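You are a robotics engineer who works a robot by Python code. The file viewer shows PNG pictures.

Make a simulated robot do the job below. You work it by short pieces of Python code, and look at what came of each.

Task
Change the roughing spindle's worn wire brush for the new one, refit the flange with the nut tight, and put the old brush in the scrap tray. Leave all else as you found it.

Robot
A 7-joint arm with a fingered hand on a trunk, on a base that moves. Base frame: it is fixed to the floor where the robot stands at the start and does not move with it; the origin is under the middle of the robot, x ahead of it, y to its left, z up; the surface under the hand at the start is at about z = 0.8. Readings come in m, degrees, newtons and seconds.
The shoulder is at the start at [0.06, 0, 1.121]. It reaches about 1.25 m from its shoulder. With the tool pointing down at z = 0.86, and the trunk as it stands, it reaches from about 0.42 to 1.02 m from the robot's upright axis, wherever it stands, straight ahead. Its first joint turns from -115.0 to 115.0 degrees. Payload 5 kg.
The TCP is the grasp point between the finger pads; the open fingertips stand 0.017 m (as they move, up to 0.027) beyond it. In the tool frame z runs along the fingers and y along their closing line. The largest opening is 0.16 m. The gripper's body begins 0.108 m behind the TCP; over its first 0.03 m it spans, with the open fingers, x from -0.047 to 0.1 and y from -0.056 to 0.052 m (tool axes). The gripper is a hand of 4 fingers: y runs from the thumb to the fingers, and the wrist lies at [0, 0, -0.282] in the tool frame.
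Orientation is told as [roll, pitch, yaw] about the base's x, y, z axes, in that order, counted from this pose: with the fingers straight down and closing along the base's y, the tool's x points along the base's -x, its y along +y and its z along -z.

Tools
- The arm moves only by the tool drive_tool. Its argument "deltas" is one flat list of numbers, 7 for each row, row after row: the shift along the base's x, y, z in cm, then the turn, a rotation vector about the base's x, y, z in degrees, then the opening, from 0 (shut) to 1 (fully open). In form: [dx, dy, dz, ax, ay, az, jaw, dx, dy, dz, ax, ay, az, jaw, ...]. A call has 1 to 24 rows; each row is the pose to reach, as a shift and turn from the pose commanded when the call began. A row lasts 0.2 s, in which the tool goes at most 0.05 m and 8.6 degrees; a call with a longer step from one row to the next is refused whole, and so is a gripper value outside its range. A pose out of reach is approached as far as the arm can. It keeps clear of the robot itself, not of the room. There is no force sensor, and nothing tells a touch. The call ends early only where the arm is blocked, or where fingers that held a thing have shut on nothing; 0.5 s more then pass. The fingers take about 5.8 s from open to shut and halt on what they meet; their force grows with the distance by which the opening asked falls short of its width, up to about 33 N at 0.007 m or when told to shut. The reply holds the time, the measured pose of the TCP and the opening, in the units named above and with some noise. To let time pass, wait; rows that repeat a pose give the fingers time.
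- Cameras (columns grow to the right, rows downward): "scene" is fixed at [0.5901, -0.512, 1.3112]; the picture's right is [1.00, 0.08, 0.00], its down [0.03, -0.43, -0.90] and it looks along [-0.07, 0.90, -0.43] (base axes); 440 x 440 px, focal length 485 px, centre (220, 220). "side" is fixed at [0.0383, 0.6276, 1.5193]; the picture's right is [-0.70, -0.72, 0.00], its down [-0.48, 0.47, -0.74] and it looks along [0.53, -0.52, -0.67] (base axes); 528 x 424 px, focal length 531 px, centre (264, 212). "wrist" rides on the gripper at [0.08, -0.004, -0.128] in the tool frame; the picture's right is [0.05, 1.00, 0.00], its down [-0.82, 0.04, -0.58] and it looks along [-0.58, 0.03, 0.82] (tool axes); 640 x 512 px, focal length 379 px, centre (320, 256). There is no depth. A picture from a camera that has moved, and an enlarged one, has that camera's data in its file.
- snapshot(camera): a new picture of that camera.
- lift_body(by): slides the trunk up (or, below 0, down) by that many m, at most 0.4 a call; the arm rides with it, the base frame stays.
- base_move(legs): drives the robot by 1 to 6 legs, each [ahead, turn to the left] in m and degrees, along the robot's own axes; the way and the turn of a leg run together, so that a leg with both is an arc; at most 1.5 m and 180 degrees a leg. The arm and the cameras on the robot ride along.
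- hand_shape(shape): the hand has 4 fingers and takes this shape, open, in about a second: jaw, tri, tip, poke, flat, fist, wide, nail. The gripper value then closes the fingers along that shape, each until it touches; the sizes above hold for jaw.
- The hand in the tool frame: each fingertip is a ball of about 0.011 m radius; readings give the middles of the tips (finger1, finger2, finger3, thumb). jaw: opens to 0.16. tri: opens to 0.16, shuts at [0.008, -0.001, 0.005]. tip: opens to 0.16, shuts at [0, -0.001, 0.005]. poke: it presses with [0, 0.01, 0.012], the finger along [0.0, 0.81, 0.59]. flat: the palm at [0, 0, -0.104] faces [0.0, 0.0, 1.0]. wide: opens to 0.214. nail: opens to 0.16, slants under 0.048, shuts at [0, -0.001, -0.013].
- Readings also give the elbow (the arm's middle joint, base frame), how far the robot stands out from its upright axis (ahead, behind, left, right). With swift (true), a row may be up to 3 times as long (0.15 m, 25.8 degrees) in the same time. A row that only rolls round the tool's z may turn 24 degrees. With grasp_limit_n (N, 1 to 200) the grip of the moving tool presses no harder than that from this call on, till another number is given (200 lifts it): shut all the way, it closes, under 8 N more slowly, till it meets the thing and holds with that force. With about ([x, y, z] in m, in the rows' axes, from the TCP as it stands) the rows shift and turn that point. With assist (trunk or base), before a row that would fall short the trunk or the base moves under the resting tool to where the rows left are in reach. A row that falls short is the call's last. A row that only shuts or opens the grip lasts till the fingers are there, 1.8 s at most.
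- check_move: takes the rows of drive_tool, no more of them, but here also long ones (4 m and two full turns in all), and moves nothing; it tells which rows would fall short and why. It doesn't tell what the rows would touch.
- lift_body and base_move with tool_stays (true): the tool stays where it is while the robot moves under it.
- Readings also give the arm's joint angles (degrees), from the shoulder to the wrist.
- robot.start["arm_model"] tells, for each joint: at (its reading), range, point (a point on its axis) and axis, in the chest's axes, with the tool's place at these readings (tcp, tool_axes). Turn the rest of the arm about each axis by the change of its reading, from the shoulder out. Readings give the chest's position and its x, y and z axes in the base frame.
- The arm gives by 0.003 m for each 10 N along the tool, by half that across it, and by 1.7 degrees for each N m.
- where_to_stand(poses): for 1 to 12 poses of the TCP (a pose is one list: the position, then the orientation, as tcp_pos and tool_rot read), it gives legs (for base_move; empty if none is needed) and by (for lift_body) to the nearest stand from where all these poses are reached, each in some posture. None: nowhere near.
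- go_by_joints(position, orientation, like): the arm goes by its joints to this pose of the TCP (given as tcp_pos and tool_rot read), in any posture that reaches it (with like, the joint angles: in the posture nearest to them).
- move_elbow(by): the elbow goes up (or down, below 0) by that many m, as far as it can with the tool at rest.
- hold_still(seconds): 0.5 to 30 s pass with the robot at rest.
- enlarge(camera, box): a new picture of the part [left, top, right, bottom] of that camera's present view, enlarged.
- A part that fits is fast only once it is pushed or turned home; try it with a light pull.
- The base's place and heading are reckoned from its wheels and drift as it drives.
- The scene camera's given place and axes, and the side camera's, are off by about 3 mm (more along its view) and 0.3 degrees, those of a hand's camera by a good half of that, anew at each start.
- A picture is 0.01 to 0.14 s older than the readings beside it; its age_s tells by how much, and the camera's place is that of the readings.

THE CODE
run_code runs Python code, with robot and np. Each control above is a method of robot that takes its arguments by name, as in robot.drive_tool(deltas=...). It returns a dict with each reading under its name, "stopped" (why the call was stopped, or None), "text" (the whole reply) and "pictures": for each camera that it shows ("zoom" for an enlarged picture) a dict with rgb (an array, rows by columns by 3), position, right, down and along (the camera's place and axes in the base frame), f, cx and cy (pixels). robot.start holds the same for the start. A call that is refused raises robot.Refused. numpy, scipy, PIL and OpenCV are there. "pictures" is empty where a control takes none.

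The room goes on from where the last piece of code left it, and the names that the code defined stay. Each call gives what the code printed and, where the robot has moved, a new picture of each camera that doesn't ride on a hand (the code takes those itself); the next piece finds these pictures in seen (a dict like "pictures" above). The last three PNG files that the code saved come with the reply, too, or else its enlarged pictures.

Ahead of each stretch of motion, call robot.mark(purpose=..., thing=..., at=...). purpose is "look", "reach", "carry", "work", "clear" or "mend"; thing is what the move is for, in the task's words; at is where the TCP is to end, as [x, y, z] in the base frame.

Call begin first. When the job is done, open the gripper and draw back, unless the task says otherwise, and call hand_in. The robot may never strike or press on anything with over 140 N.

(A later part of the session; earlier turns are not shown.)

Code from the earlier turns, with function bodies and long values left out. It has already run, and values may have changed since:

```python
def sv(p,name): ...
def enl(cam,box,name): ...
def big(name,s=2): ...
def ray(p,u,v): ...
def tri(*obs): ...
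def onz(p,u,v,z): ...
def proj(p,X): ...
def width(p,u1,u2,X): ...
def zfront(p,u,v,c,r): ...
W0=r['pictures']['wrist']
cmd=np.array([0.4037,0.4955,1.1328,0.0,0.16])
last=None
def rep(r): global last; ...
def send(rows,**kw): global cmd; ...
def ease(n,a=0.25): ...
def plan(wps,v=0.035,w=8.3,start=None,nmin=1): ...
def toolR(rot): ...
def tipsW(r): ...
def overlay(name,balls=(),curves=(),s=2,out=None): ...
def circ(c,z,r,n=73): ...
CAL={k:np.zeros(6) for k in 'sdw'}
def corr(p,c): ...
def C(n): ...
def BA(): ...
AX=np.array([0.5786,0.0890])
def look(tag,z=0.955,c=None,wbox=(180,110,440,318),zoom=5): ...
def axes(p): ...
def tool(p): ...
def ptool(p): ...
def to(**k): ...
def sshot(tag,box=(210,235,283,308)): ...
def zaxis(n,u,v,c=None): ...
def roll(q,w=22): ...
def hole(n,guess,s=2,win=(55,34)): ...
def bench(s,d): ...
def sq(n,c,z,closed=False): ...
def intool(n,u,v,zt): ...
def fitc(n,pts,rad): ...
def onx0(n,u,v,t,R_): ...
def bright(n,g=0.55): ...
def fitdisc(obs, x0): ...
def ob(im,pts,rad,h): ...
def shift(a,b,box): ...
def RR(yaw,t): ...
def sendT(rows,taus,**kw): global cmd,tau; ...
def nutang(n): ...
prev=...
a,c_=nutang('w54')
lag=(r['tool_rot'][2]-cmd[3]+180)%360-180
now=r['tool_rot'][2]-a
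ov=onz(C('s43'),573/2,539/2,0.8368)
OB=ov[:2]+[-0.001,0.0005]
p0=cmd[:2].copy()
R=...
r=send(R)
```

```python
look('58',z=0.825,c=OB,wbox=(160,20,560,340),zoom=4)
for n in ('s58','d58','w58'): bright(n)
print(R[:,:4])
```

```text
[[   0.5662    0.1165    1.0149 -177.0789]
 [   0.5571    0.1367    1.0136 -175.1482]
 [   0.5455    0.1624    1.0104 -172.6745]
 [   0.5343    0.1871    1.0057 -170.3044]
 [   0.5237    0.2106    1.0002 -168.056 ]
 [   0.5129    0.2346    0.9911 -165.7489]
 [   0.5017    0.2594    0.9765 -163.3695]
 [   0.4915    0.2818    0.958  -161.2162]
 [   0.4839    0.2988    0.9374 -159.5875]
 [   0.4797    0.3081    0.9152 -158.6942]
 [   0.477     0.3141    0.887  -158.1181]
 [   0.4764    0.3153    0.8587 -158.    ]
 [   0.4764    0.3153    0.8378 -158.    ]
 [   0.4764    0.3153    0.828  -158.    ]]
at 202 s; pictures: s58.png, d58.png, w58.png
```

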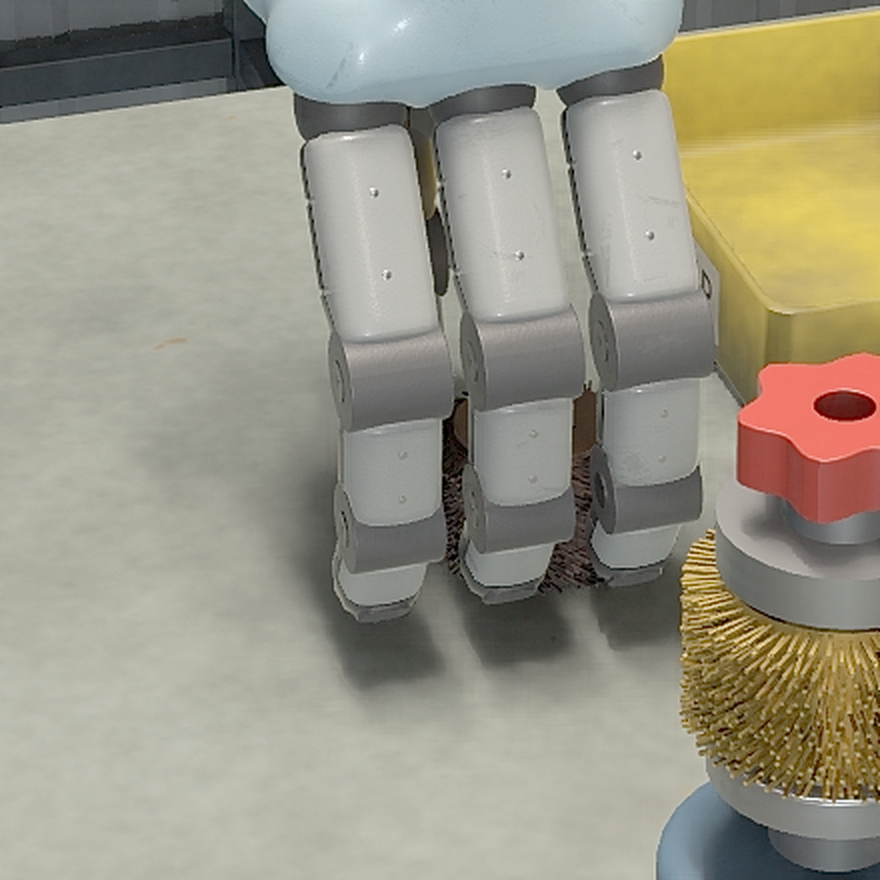

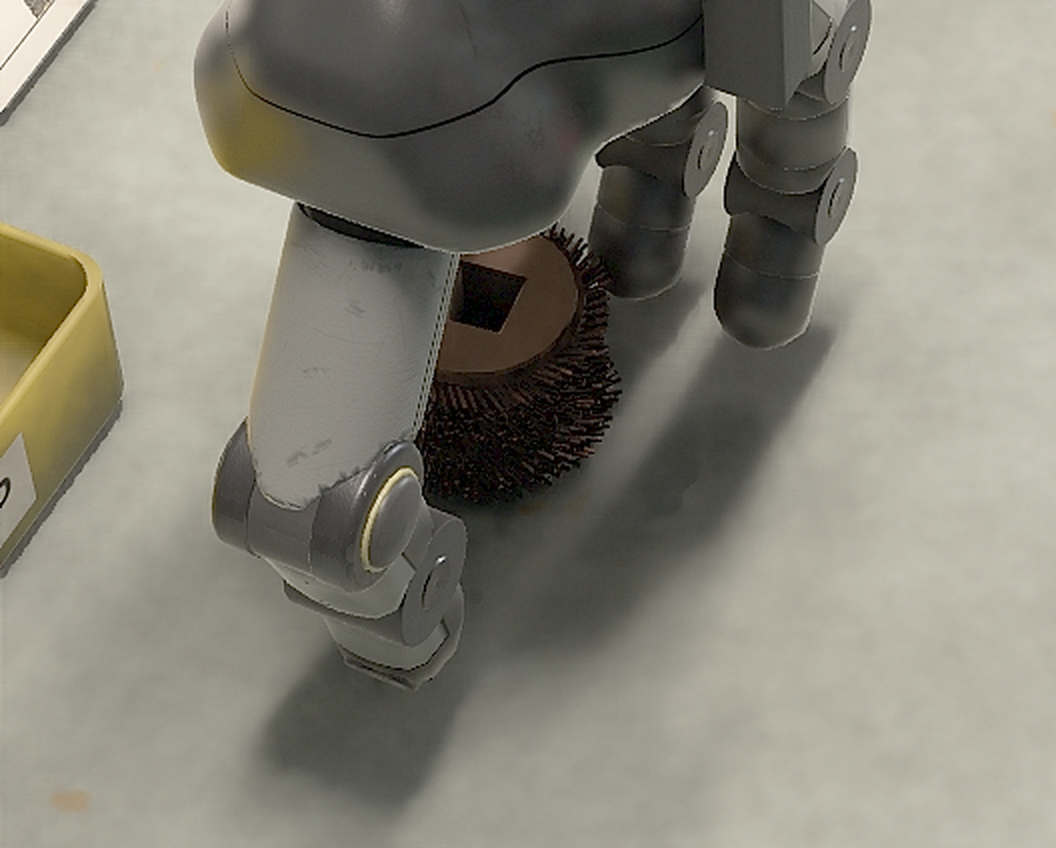

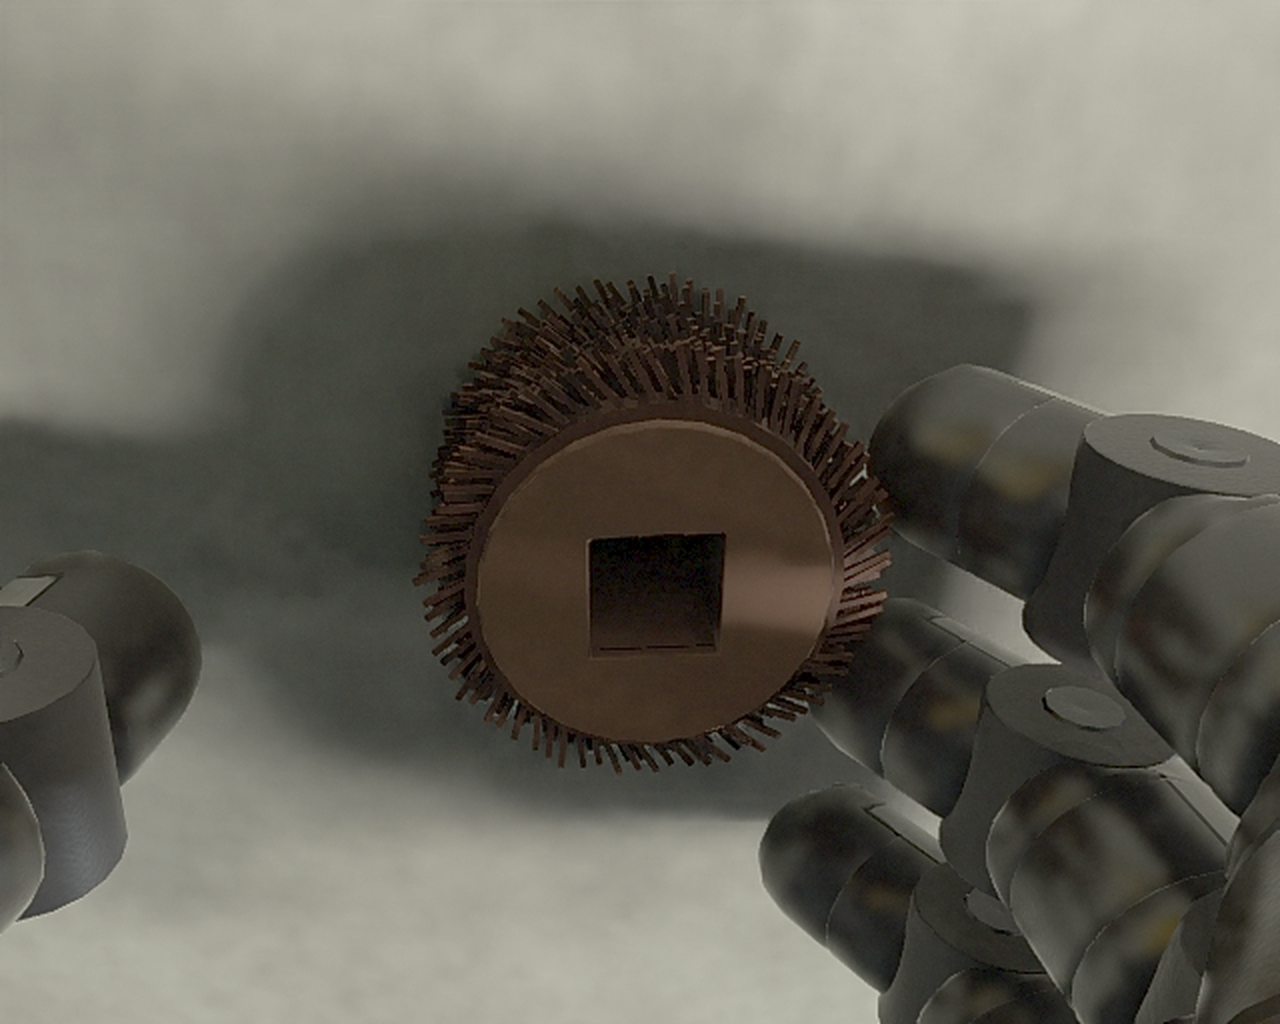

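```python
e=fitc('w58',[(478,590),(835,565),(670,420),(645,742)],.02);print(e)
e=intool('w58',656,596,-0.0085);print(e)
d=toolR([0,0,-158])@np.array([e[0],e[1]+0.0007,0]);d1=toolR([0,0,-158])@np.array([e[0]*.35,e[1]*.65,0])
robot.mark(purpose='mend',thing='old brush',at=[*(cmd[:2]+d[:2]),0.828])
r=send(plan([to(dx=d1[0],dy=d1[1]),to(dx=d[0],dy=d[1])],v=0.008))
r=send([to(g=0)],grasp_limit_n=25)
look('59',z=0.825,c=cmd[:2],wbox=(120,60,520,380),zoom=4)
for n in ('s59','d59','w59'): bright(n)
Wc=corr(W0,CAL['w']);TR=np.array([onz(Wc,u,v,0.839) for u,v in ((206,207),(329,157),(360,252),(246,284))]);print(TR,TR.mean(0))
```

```text
[ 0.0183  0.0161 -0.0071]
[ 0.0189  0.0159 -0.0085]
t 202.8 stop None tcp [0.5026 0.3068 0.8282] rot [-0.1, 0.0, -158.0] gap 0.0776 | cmd [   0.5001    0.307     0.828  -158.        0.078 ]
   tips [[0.0306, 0.0482, 0.0054], [0.0001, 0.0501, 0.0066], [-0.0304, 0.0482, 0.0058], [-0.0001, -0.0519, 0.0039]] q [-35.9, 33.5, -1.4, 122.6, 2.3, 23.9, 100.5]
t 205.8 stop None tcp [0.5023 0.3069 0.828 ] rot [-0.1, 0.0, -158.0] gap 0.0426 | cmd [   0.5001    0.307     0.828  -158.        0.    ]
   tips [[0.0299, 0.0235, 0.0057], [-0.0003, 0.0371, 0.0058], [-0.0299, 0.0197, 0.0058], [0.0007, -0.0366, 0.0041]] q [-36.0, 33.5, -1.5, 122.6, 2.2, 23.8, 100.6]
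[[0.5536 0.3611 0.839 ]
 [0.481  0.5104 0.839 ]
 [0.6114 0.5609 0.839 ]
 [0.6759 0.4034 0.839 ]] [0.5805 0.459  0.839 ]
at 206 s; pictures: scene, side, s59.png, d59.png, w59.png
```

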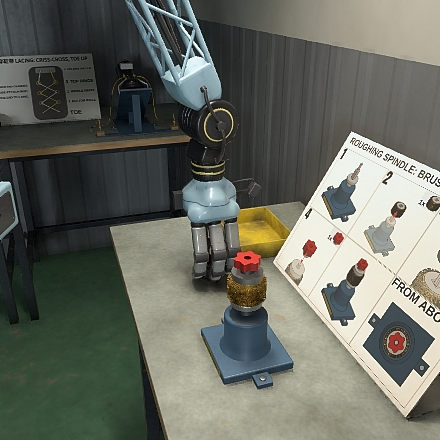

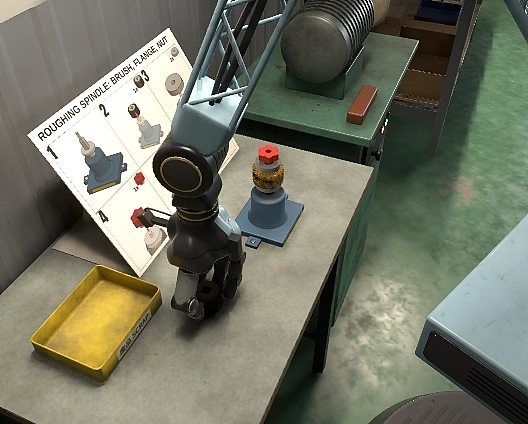

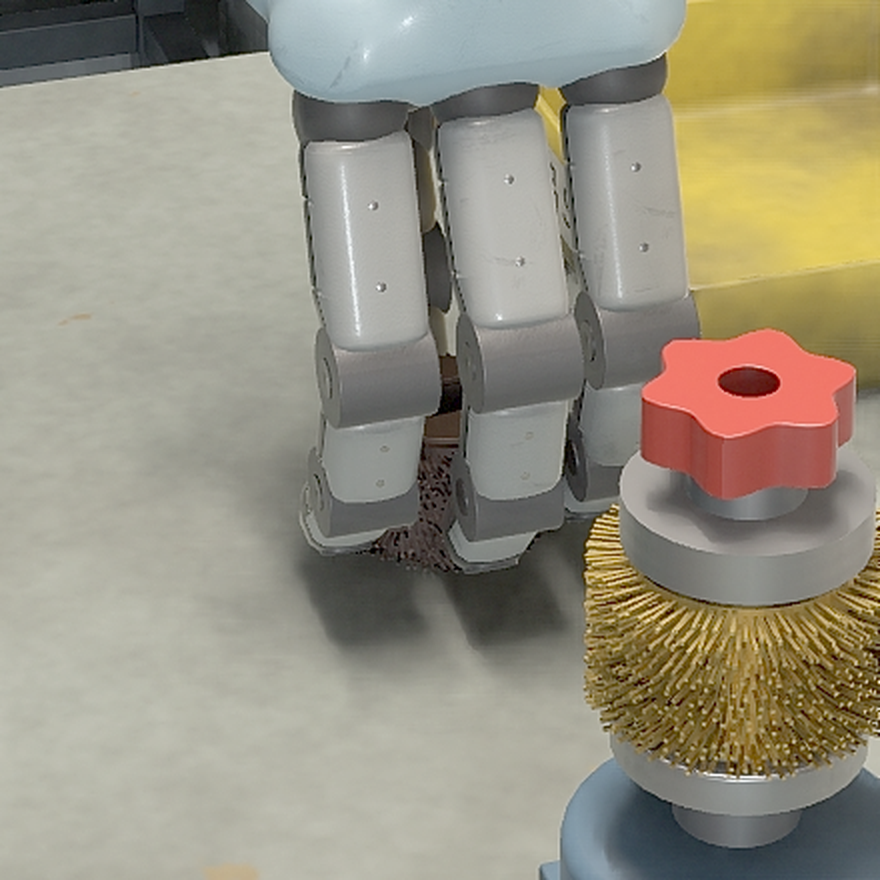

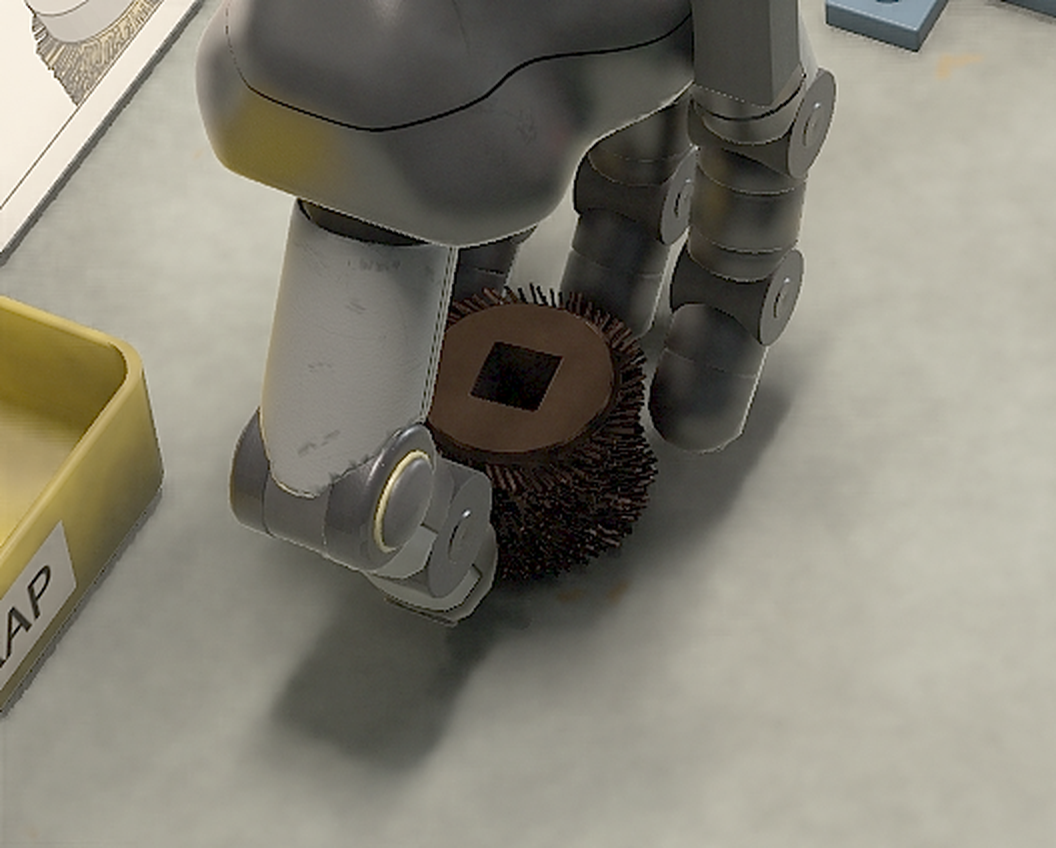

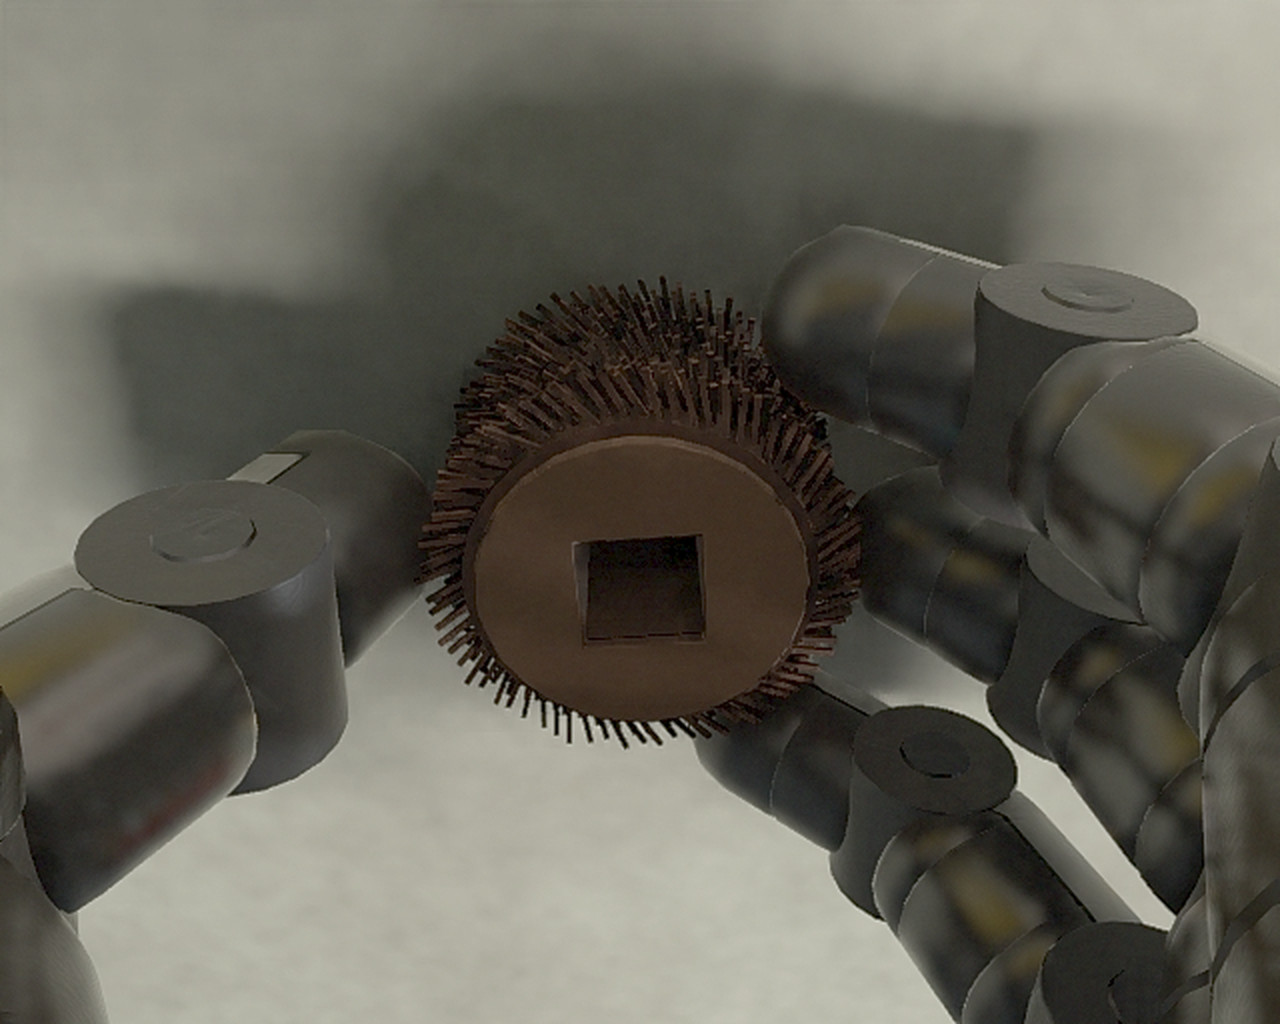

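```python
TC=np.array([0.5775,0.461])
robot.mark(purpose='carry',thing='old brush',at=[*TC,0.831])
p0=cmd[:2].copy()
r=send(plan([[*p0,0.865,-158,0],[*(p0+(TC-p0)*.25),0.9,-158,0],[*(p0+(TC-p0)*.8),0.902,-157,0],[*TC,0.882,-157,0]],v=0.022))
r=send(plan([to(z=0.831)],v=0.012))
look('60',z=0.825,c=TC,wbox=(0,0,640,512),zoom=3)
```

```text
t 208.6 stop None tcp [0.5798 0.4605 0.8821] rot [0.1, -0.1, -157.1] gap 0.0424 | cmd [   0.5775    0.461     0.882  -157.        0.    ]
   tips [[0.0299, 0.0235, 0.0057], [-0.0003, 0.0371, 0.0058], [-0.0299, 0.0197, 0.0058], [0.0007, -0.0366, 0.0041]] q [-42.6, 39.8, -1.4, 98.1, 1.3, 42.0, 107.6]
t 210.0 stop None tcp [0.5792 0.4602 0.8322] rot [0.0, 0.0, -157.1] gap 0.0424 | cmd [   0.5775    0.461     0.831  -157.        0.    ]
   tips [[0.0299, 0.0235, 0.0057], [-0.0003, 0.0371, 0.0058], [-0.0299, 0.0197, 0.0058], [0.0007, -0.0366, 0.0041]] q [-42.6, 43.9, -1.5, 98.4, 1.7, 37.6, 107.2]
at 210 s; pictures: scene, side, s60.png, d60.png, w60.png
```

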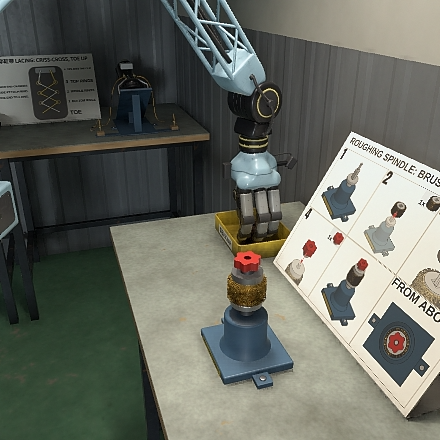

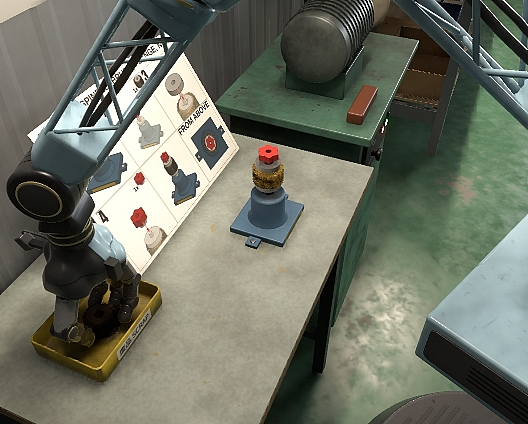

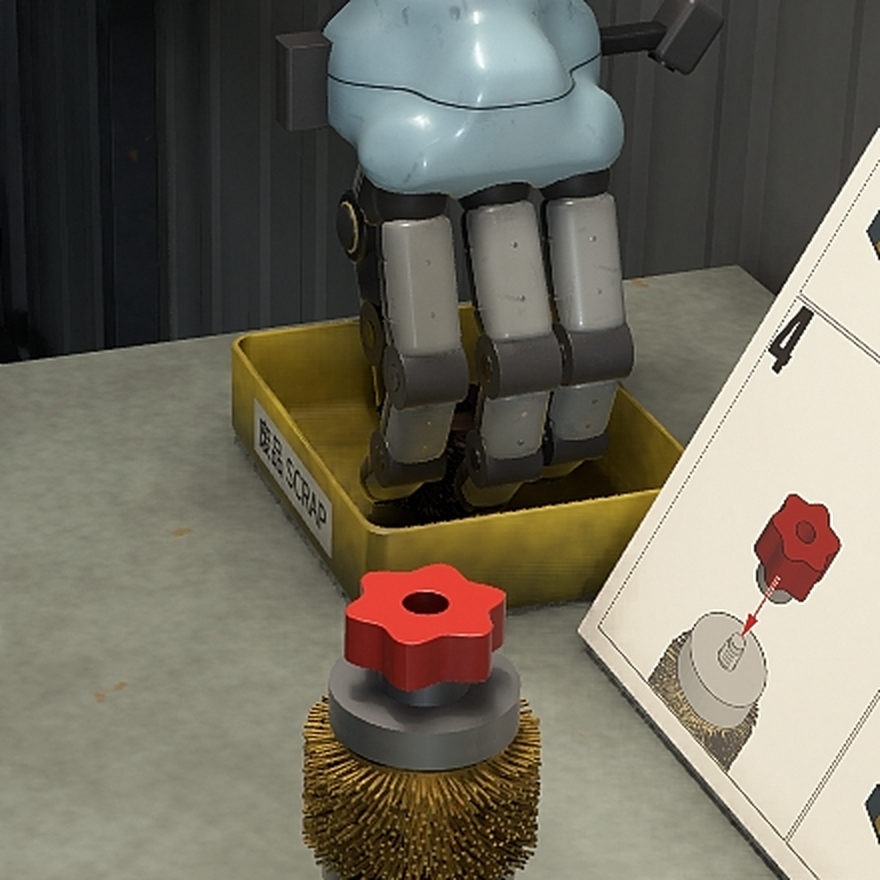

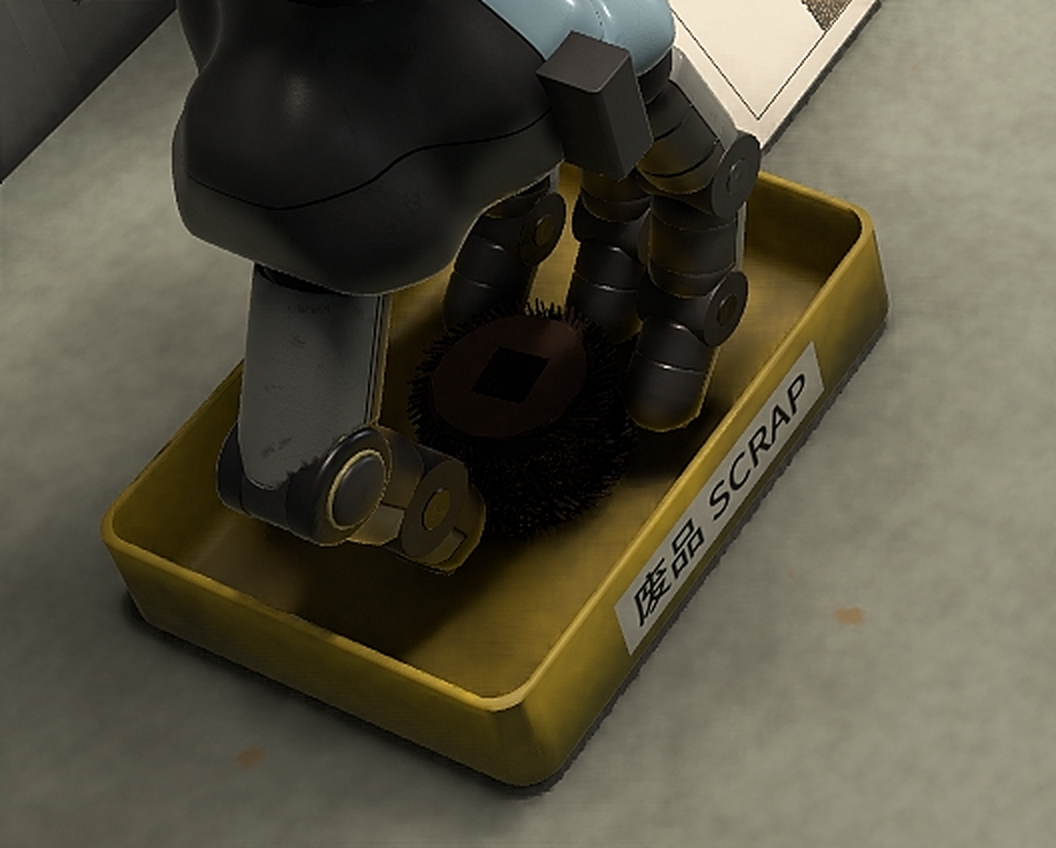

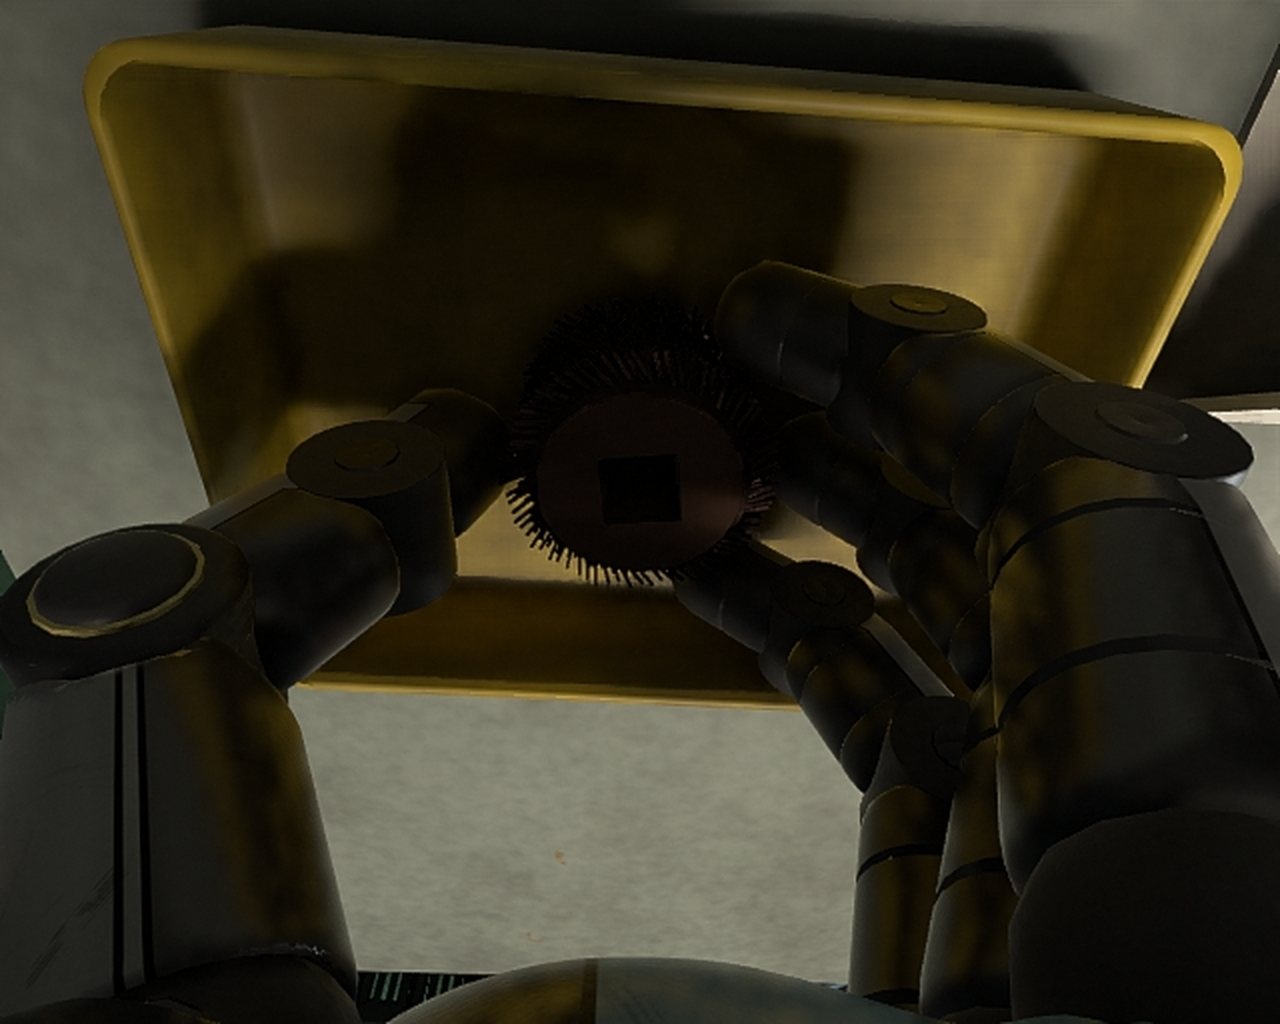

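```python
robot.mark(purpose='clear',thing='old brush',at=[0.49,0.46,1.04])
r=send([to(g=0.07)])
r=send(plan([[*TC,0.86,-157,.07],[*TC,0.9,-157,.07],[0.55,0.461,0.98,-157,.09],[0.49,0.46,1.04,-157,.11]],v=0.028))
look('61',z=0.93,zoom=5,wbox=(0,0,640,512))
print('nut top',tri((C('s57'),453.5/2,189/2),(C('d57'),520.5/2,241/2)),'first',tri((C('s1'),453.5/2,152/2),(C('d1'),520.5/2,161/2)))
enl('scene',[205,185,305,285],'sF');big('s61');big('sF');big('w61')
```

```text
t 211.8 stop None tcp [0.5793 0.4605 0.8319] rot [0.0, 0.0, -157.1] gap 0.0714 | cmd [   0.5775    0.461     0.831  -157.        0.07  ]
   tips [[0.03, 0.0454, 0.005], [0.0004, 0.0466, 0.0059], [-0.0303, 0.0449, 0.0063], [0.0003, -0.0488, 0.0037]] q [-42.7, 43.9, -1.5, 98.4, 1.7, 37.6, 107.2]
t 214.3 stop None tcp [0.4906 0.4601 1.0414] rot [0.0, 0.1, -157.1] gap 0.1036 | cmd [   0.49    0.46    1.04 -157.      0.11]
   tips [[0.0299, 0.0637, 0.0065], [0.0, 0.0647, 0.0065], [-0.03, 0.0652, 0.0076], [0.0001, -0.0669, 0.004]] q [-48.8, 22.9, -2.4, 104.0, 1.1, 52.9, 112.9]
nut top (array([0.5797, 0.0892, 0.9691]), [0.0, 0.0]) first (array([0.5798, 0.0891, 0.9692]), [0.0, 0.0])
sF (440, 440, 3) {'position': array([ 0.5901, -0.512 ,  1.3112]), 'right': array([0.997 , 0.0773, 0.    ]), 'down': array([ 0.0333, -0.4298, -0.9023]), 'along': array([-0.0697,  0.8996, -0.4311]), 'f': 2135.6, 'cx': 66.0, 'cy': 154.0, 'age_s': 0.029}
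at 214 s; pictures: scene, side, s61.png, sF.png, w61.png
```

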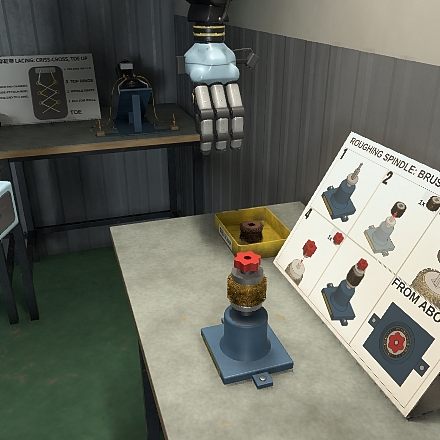

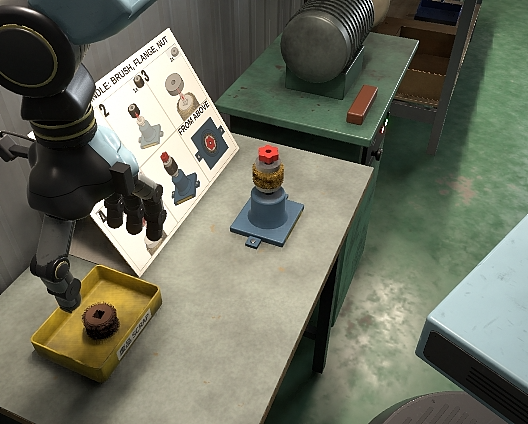

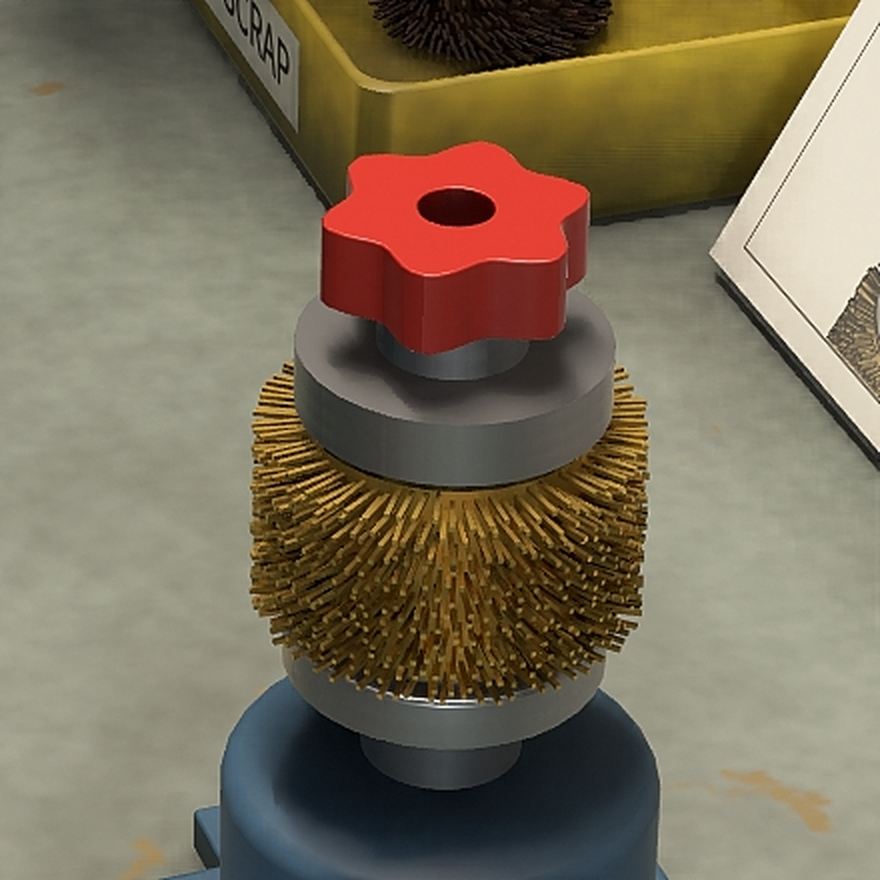

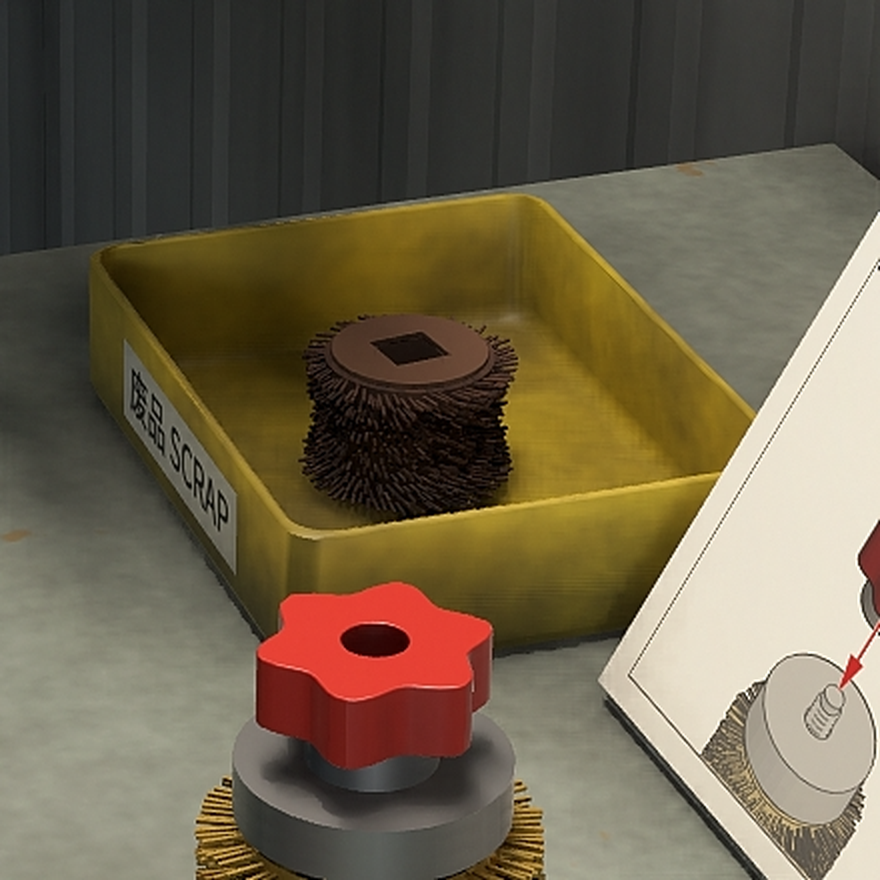

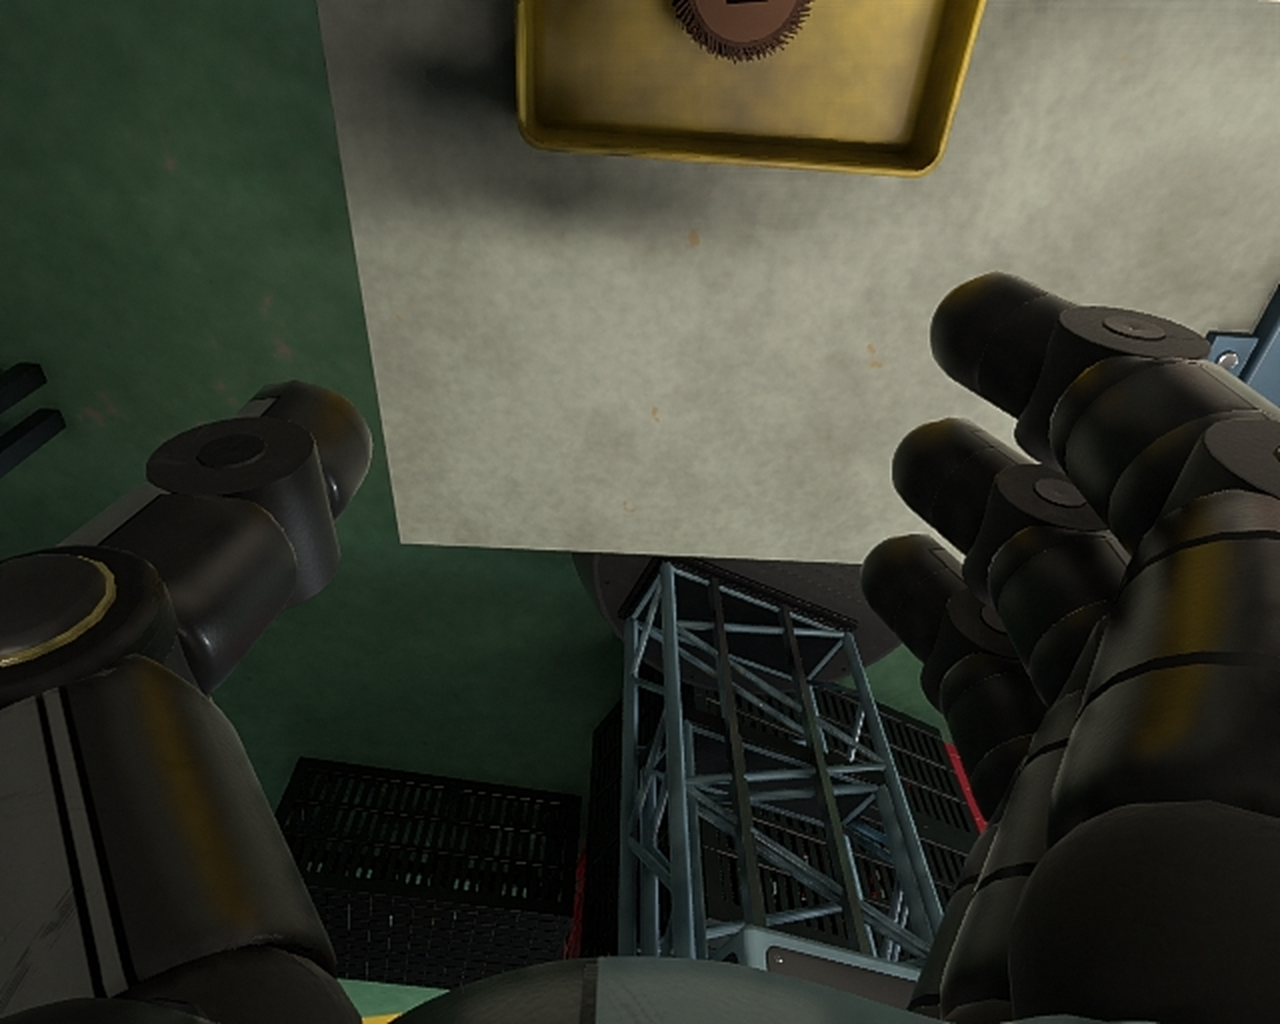

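Request:
hand_in()

```text
Handed in.
```

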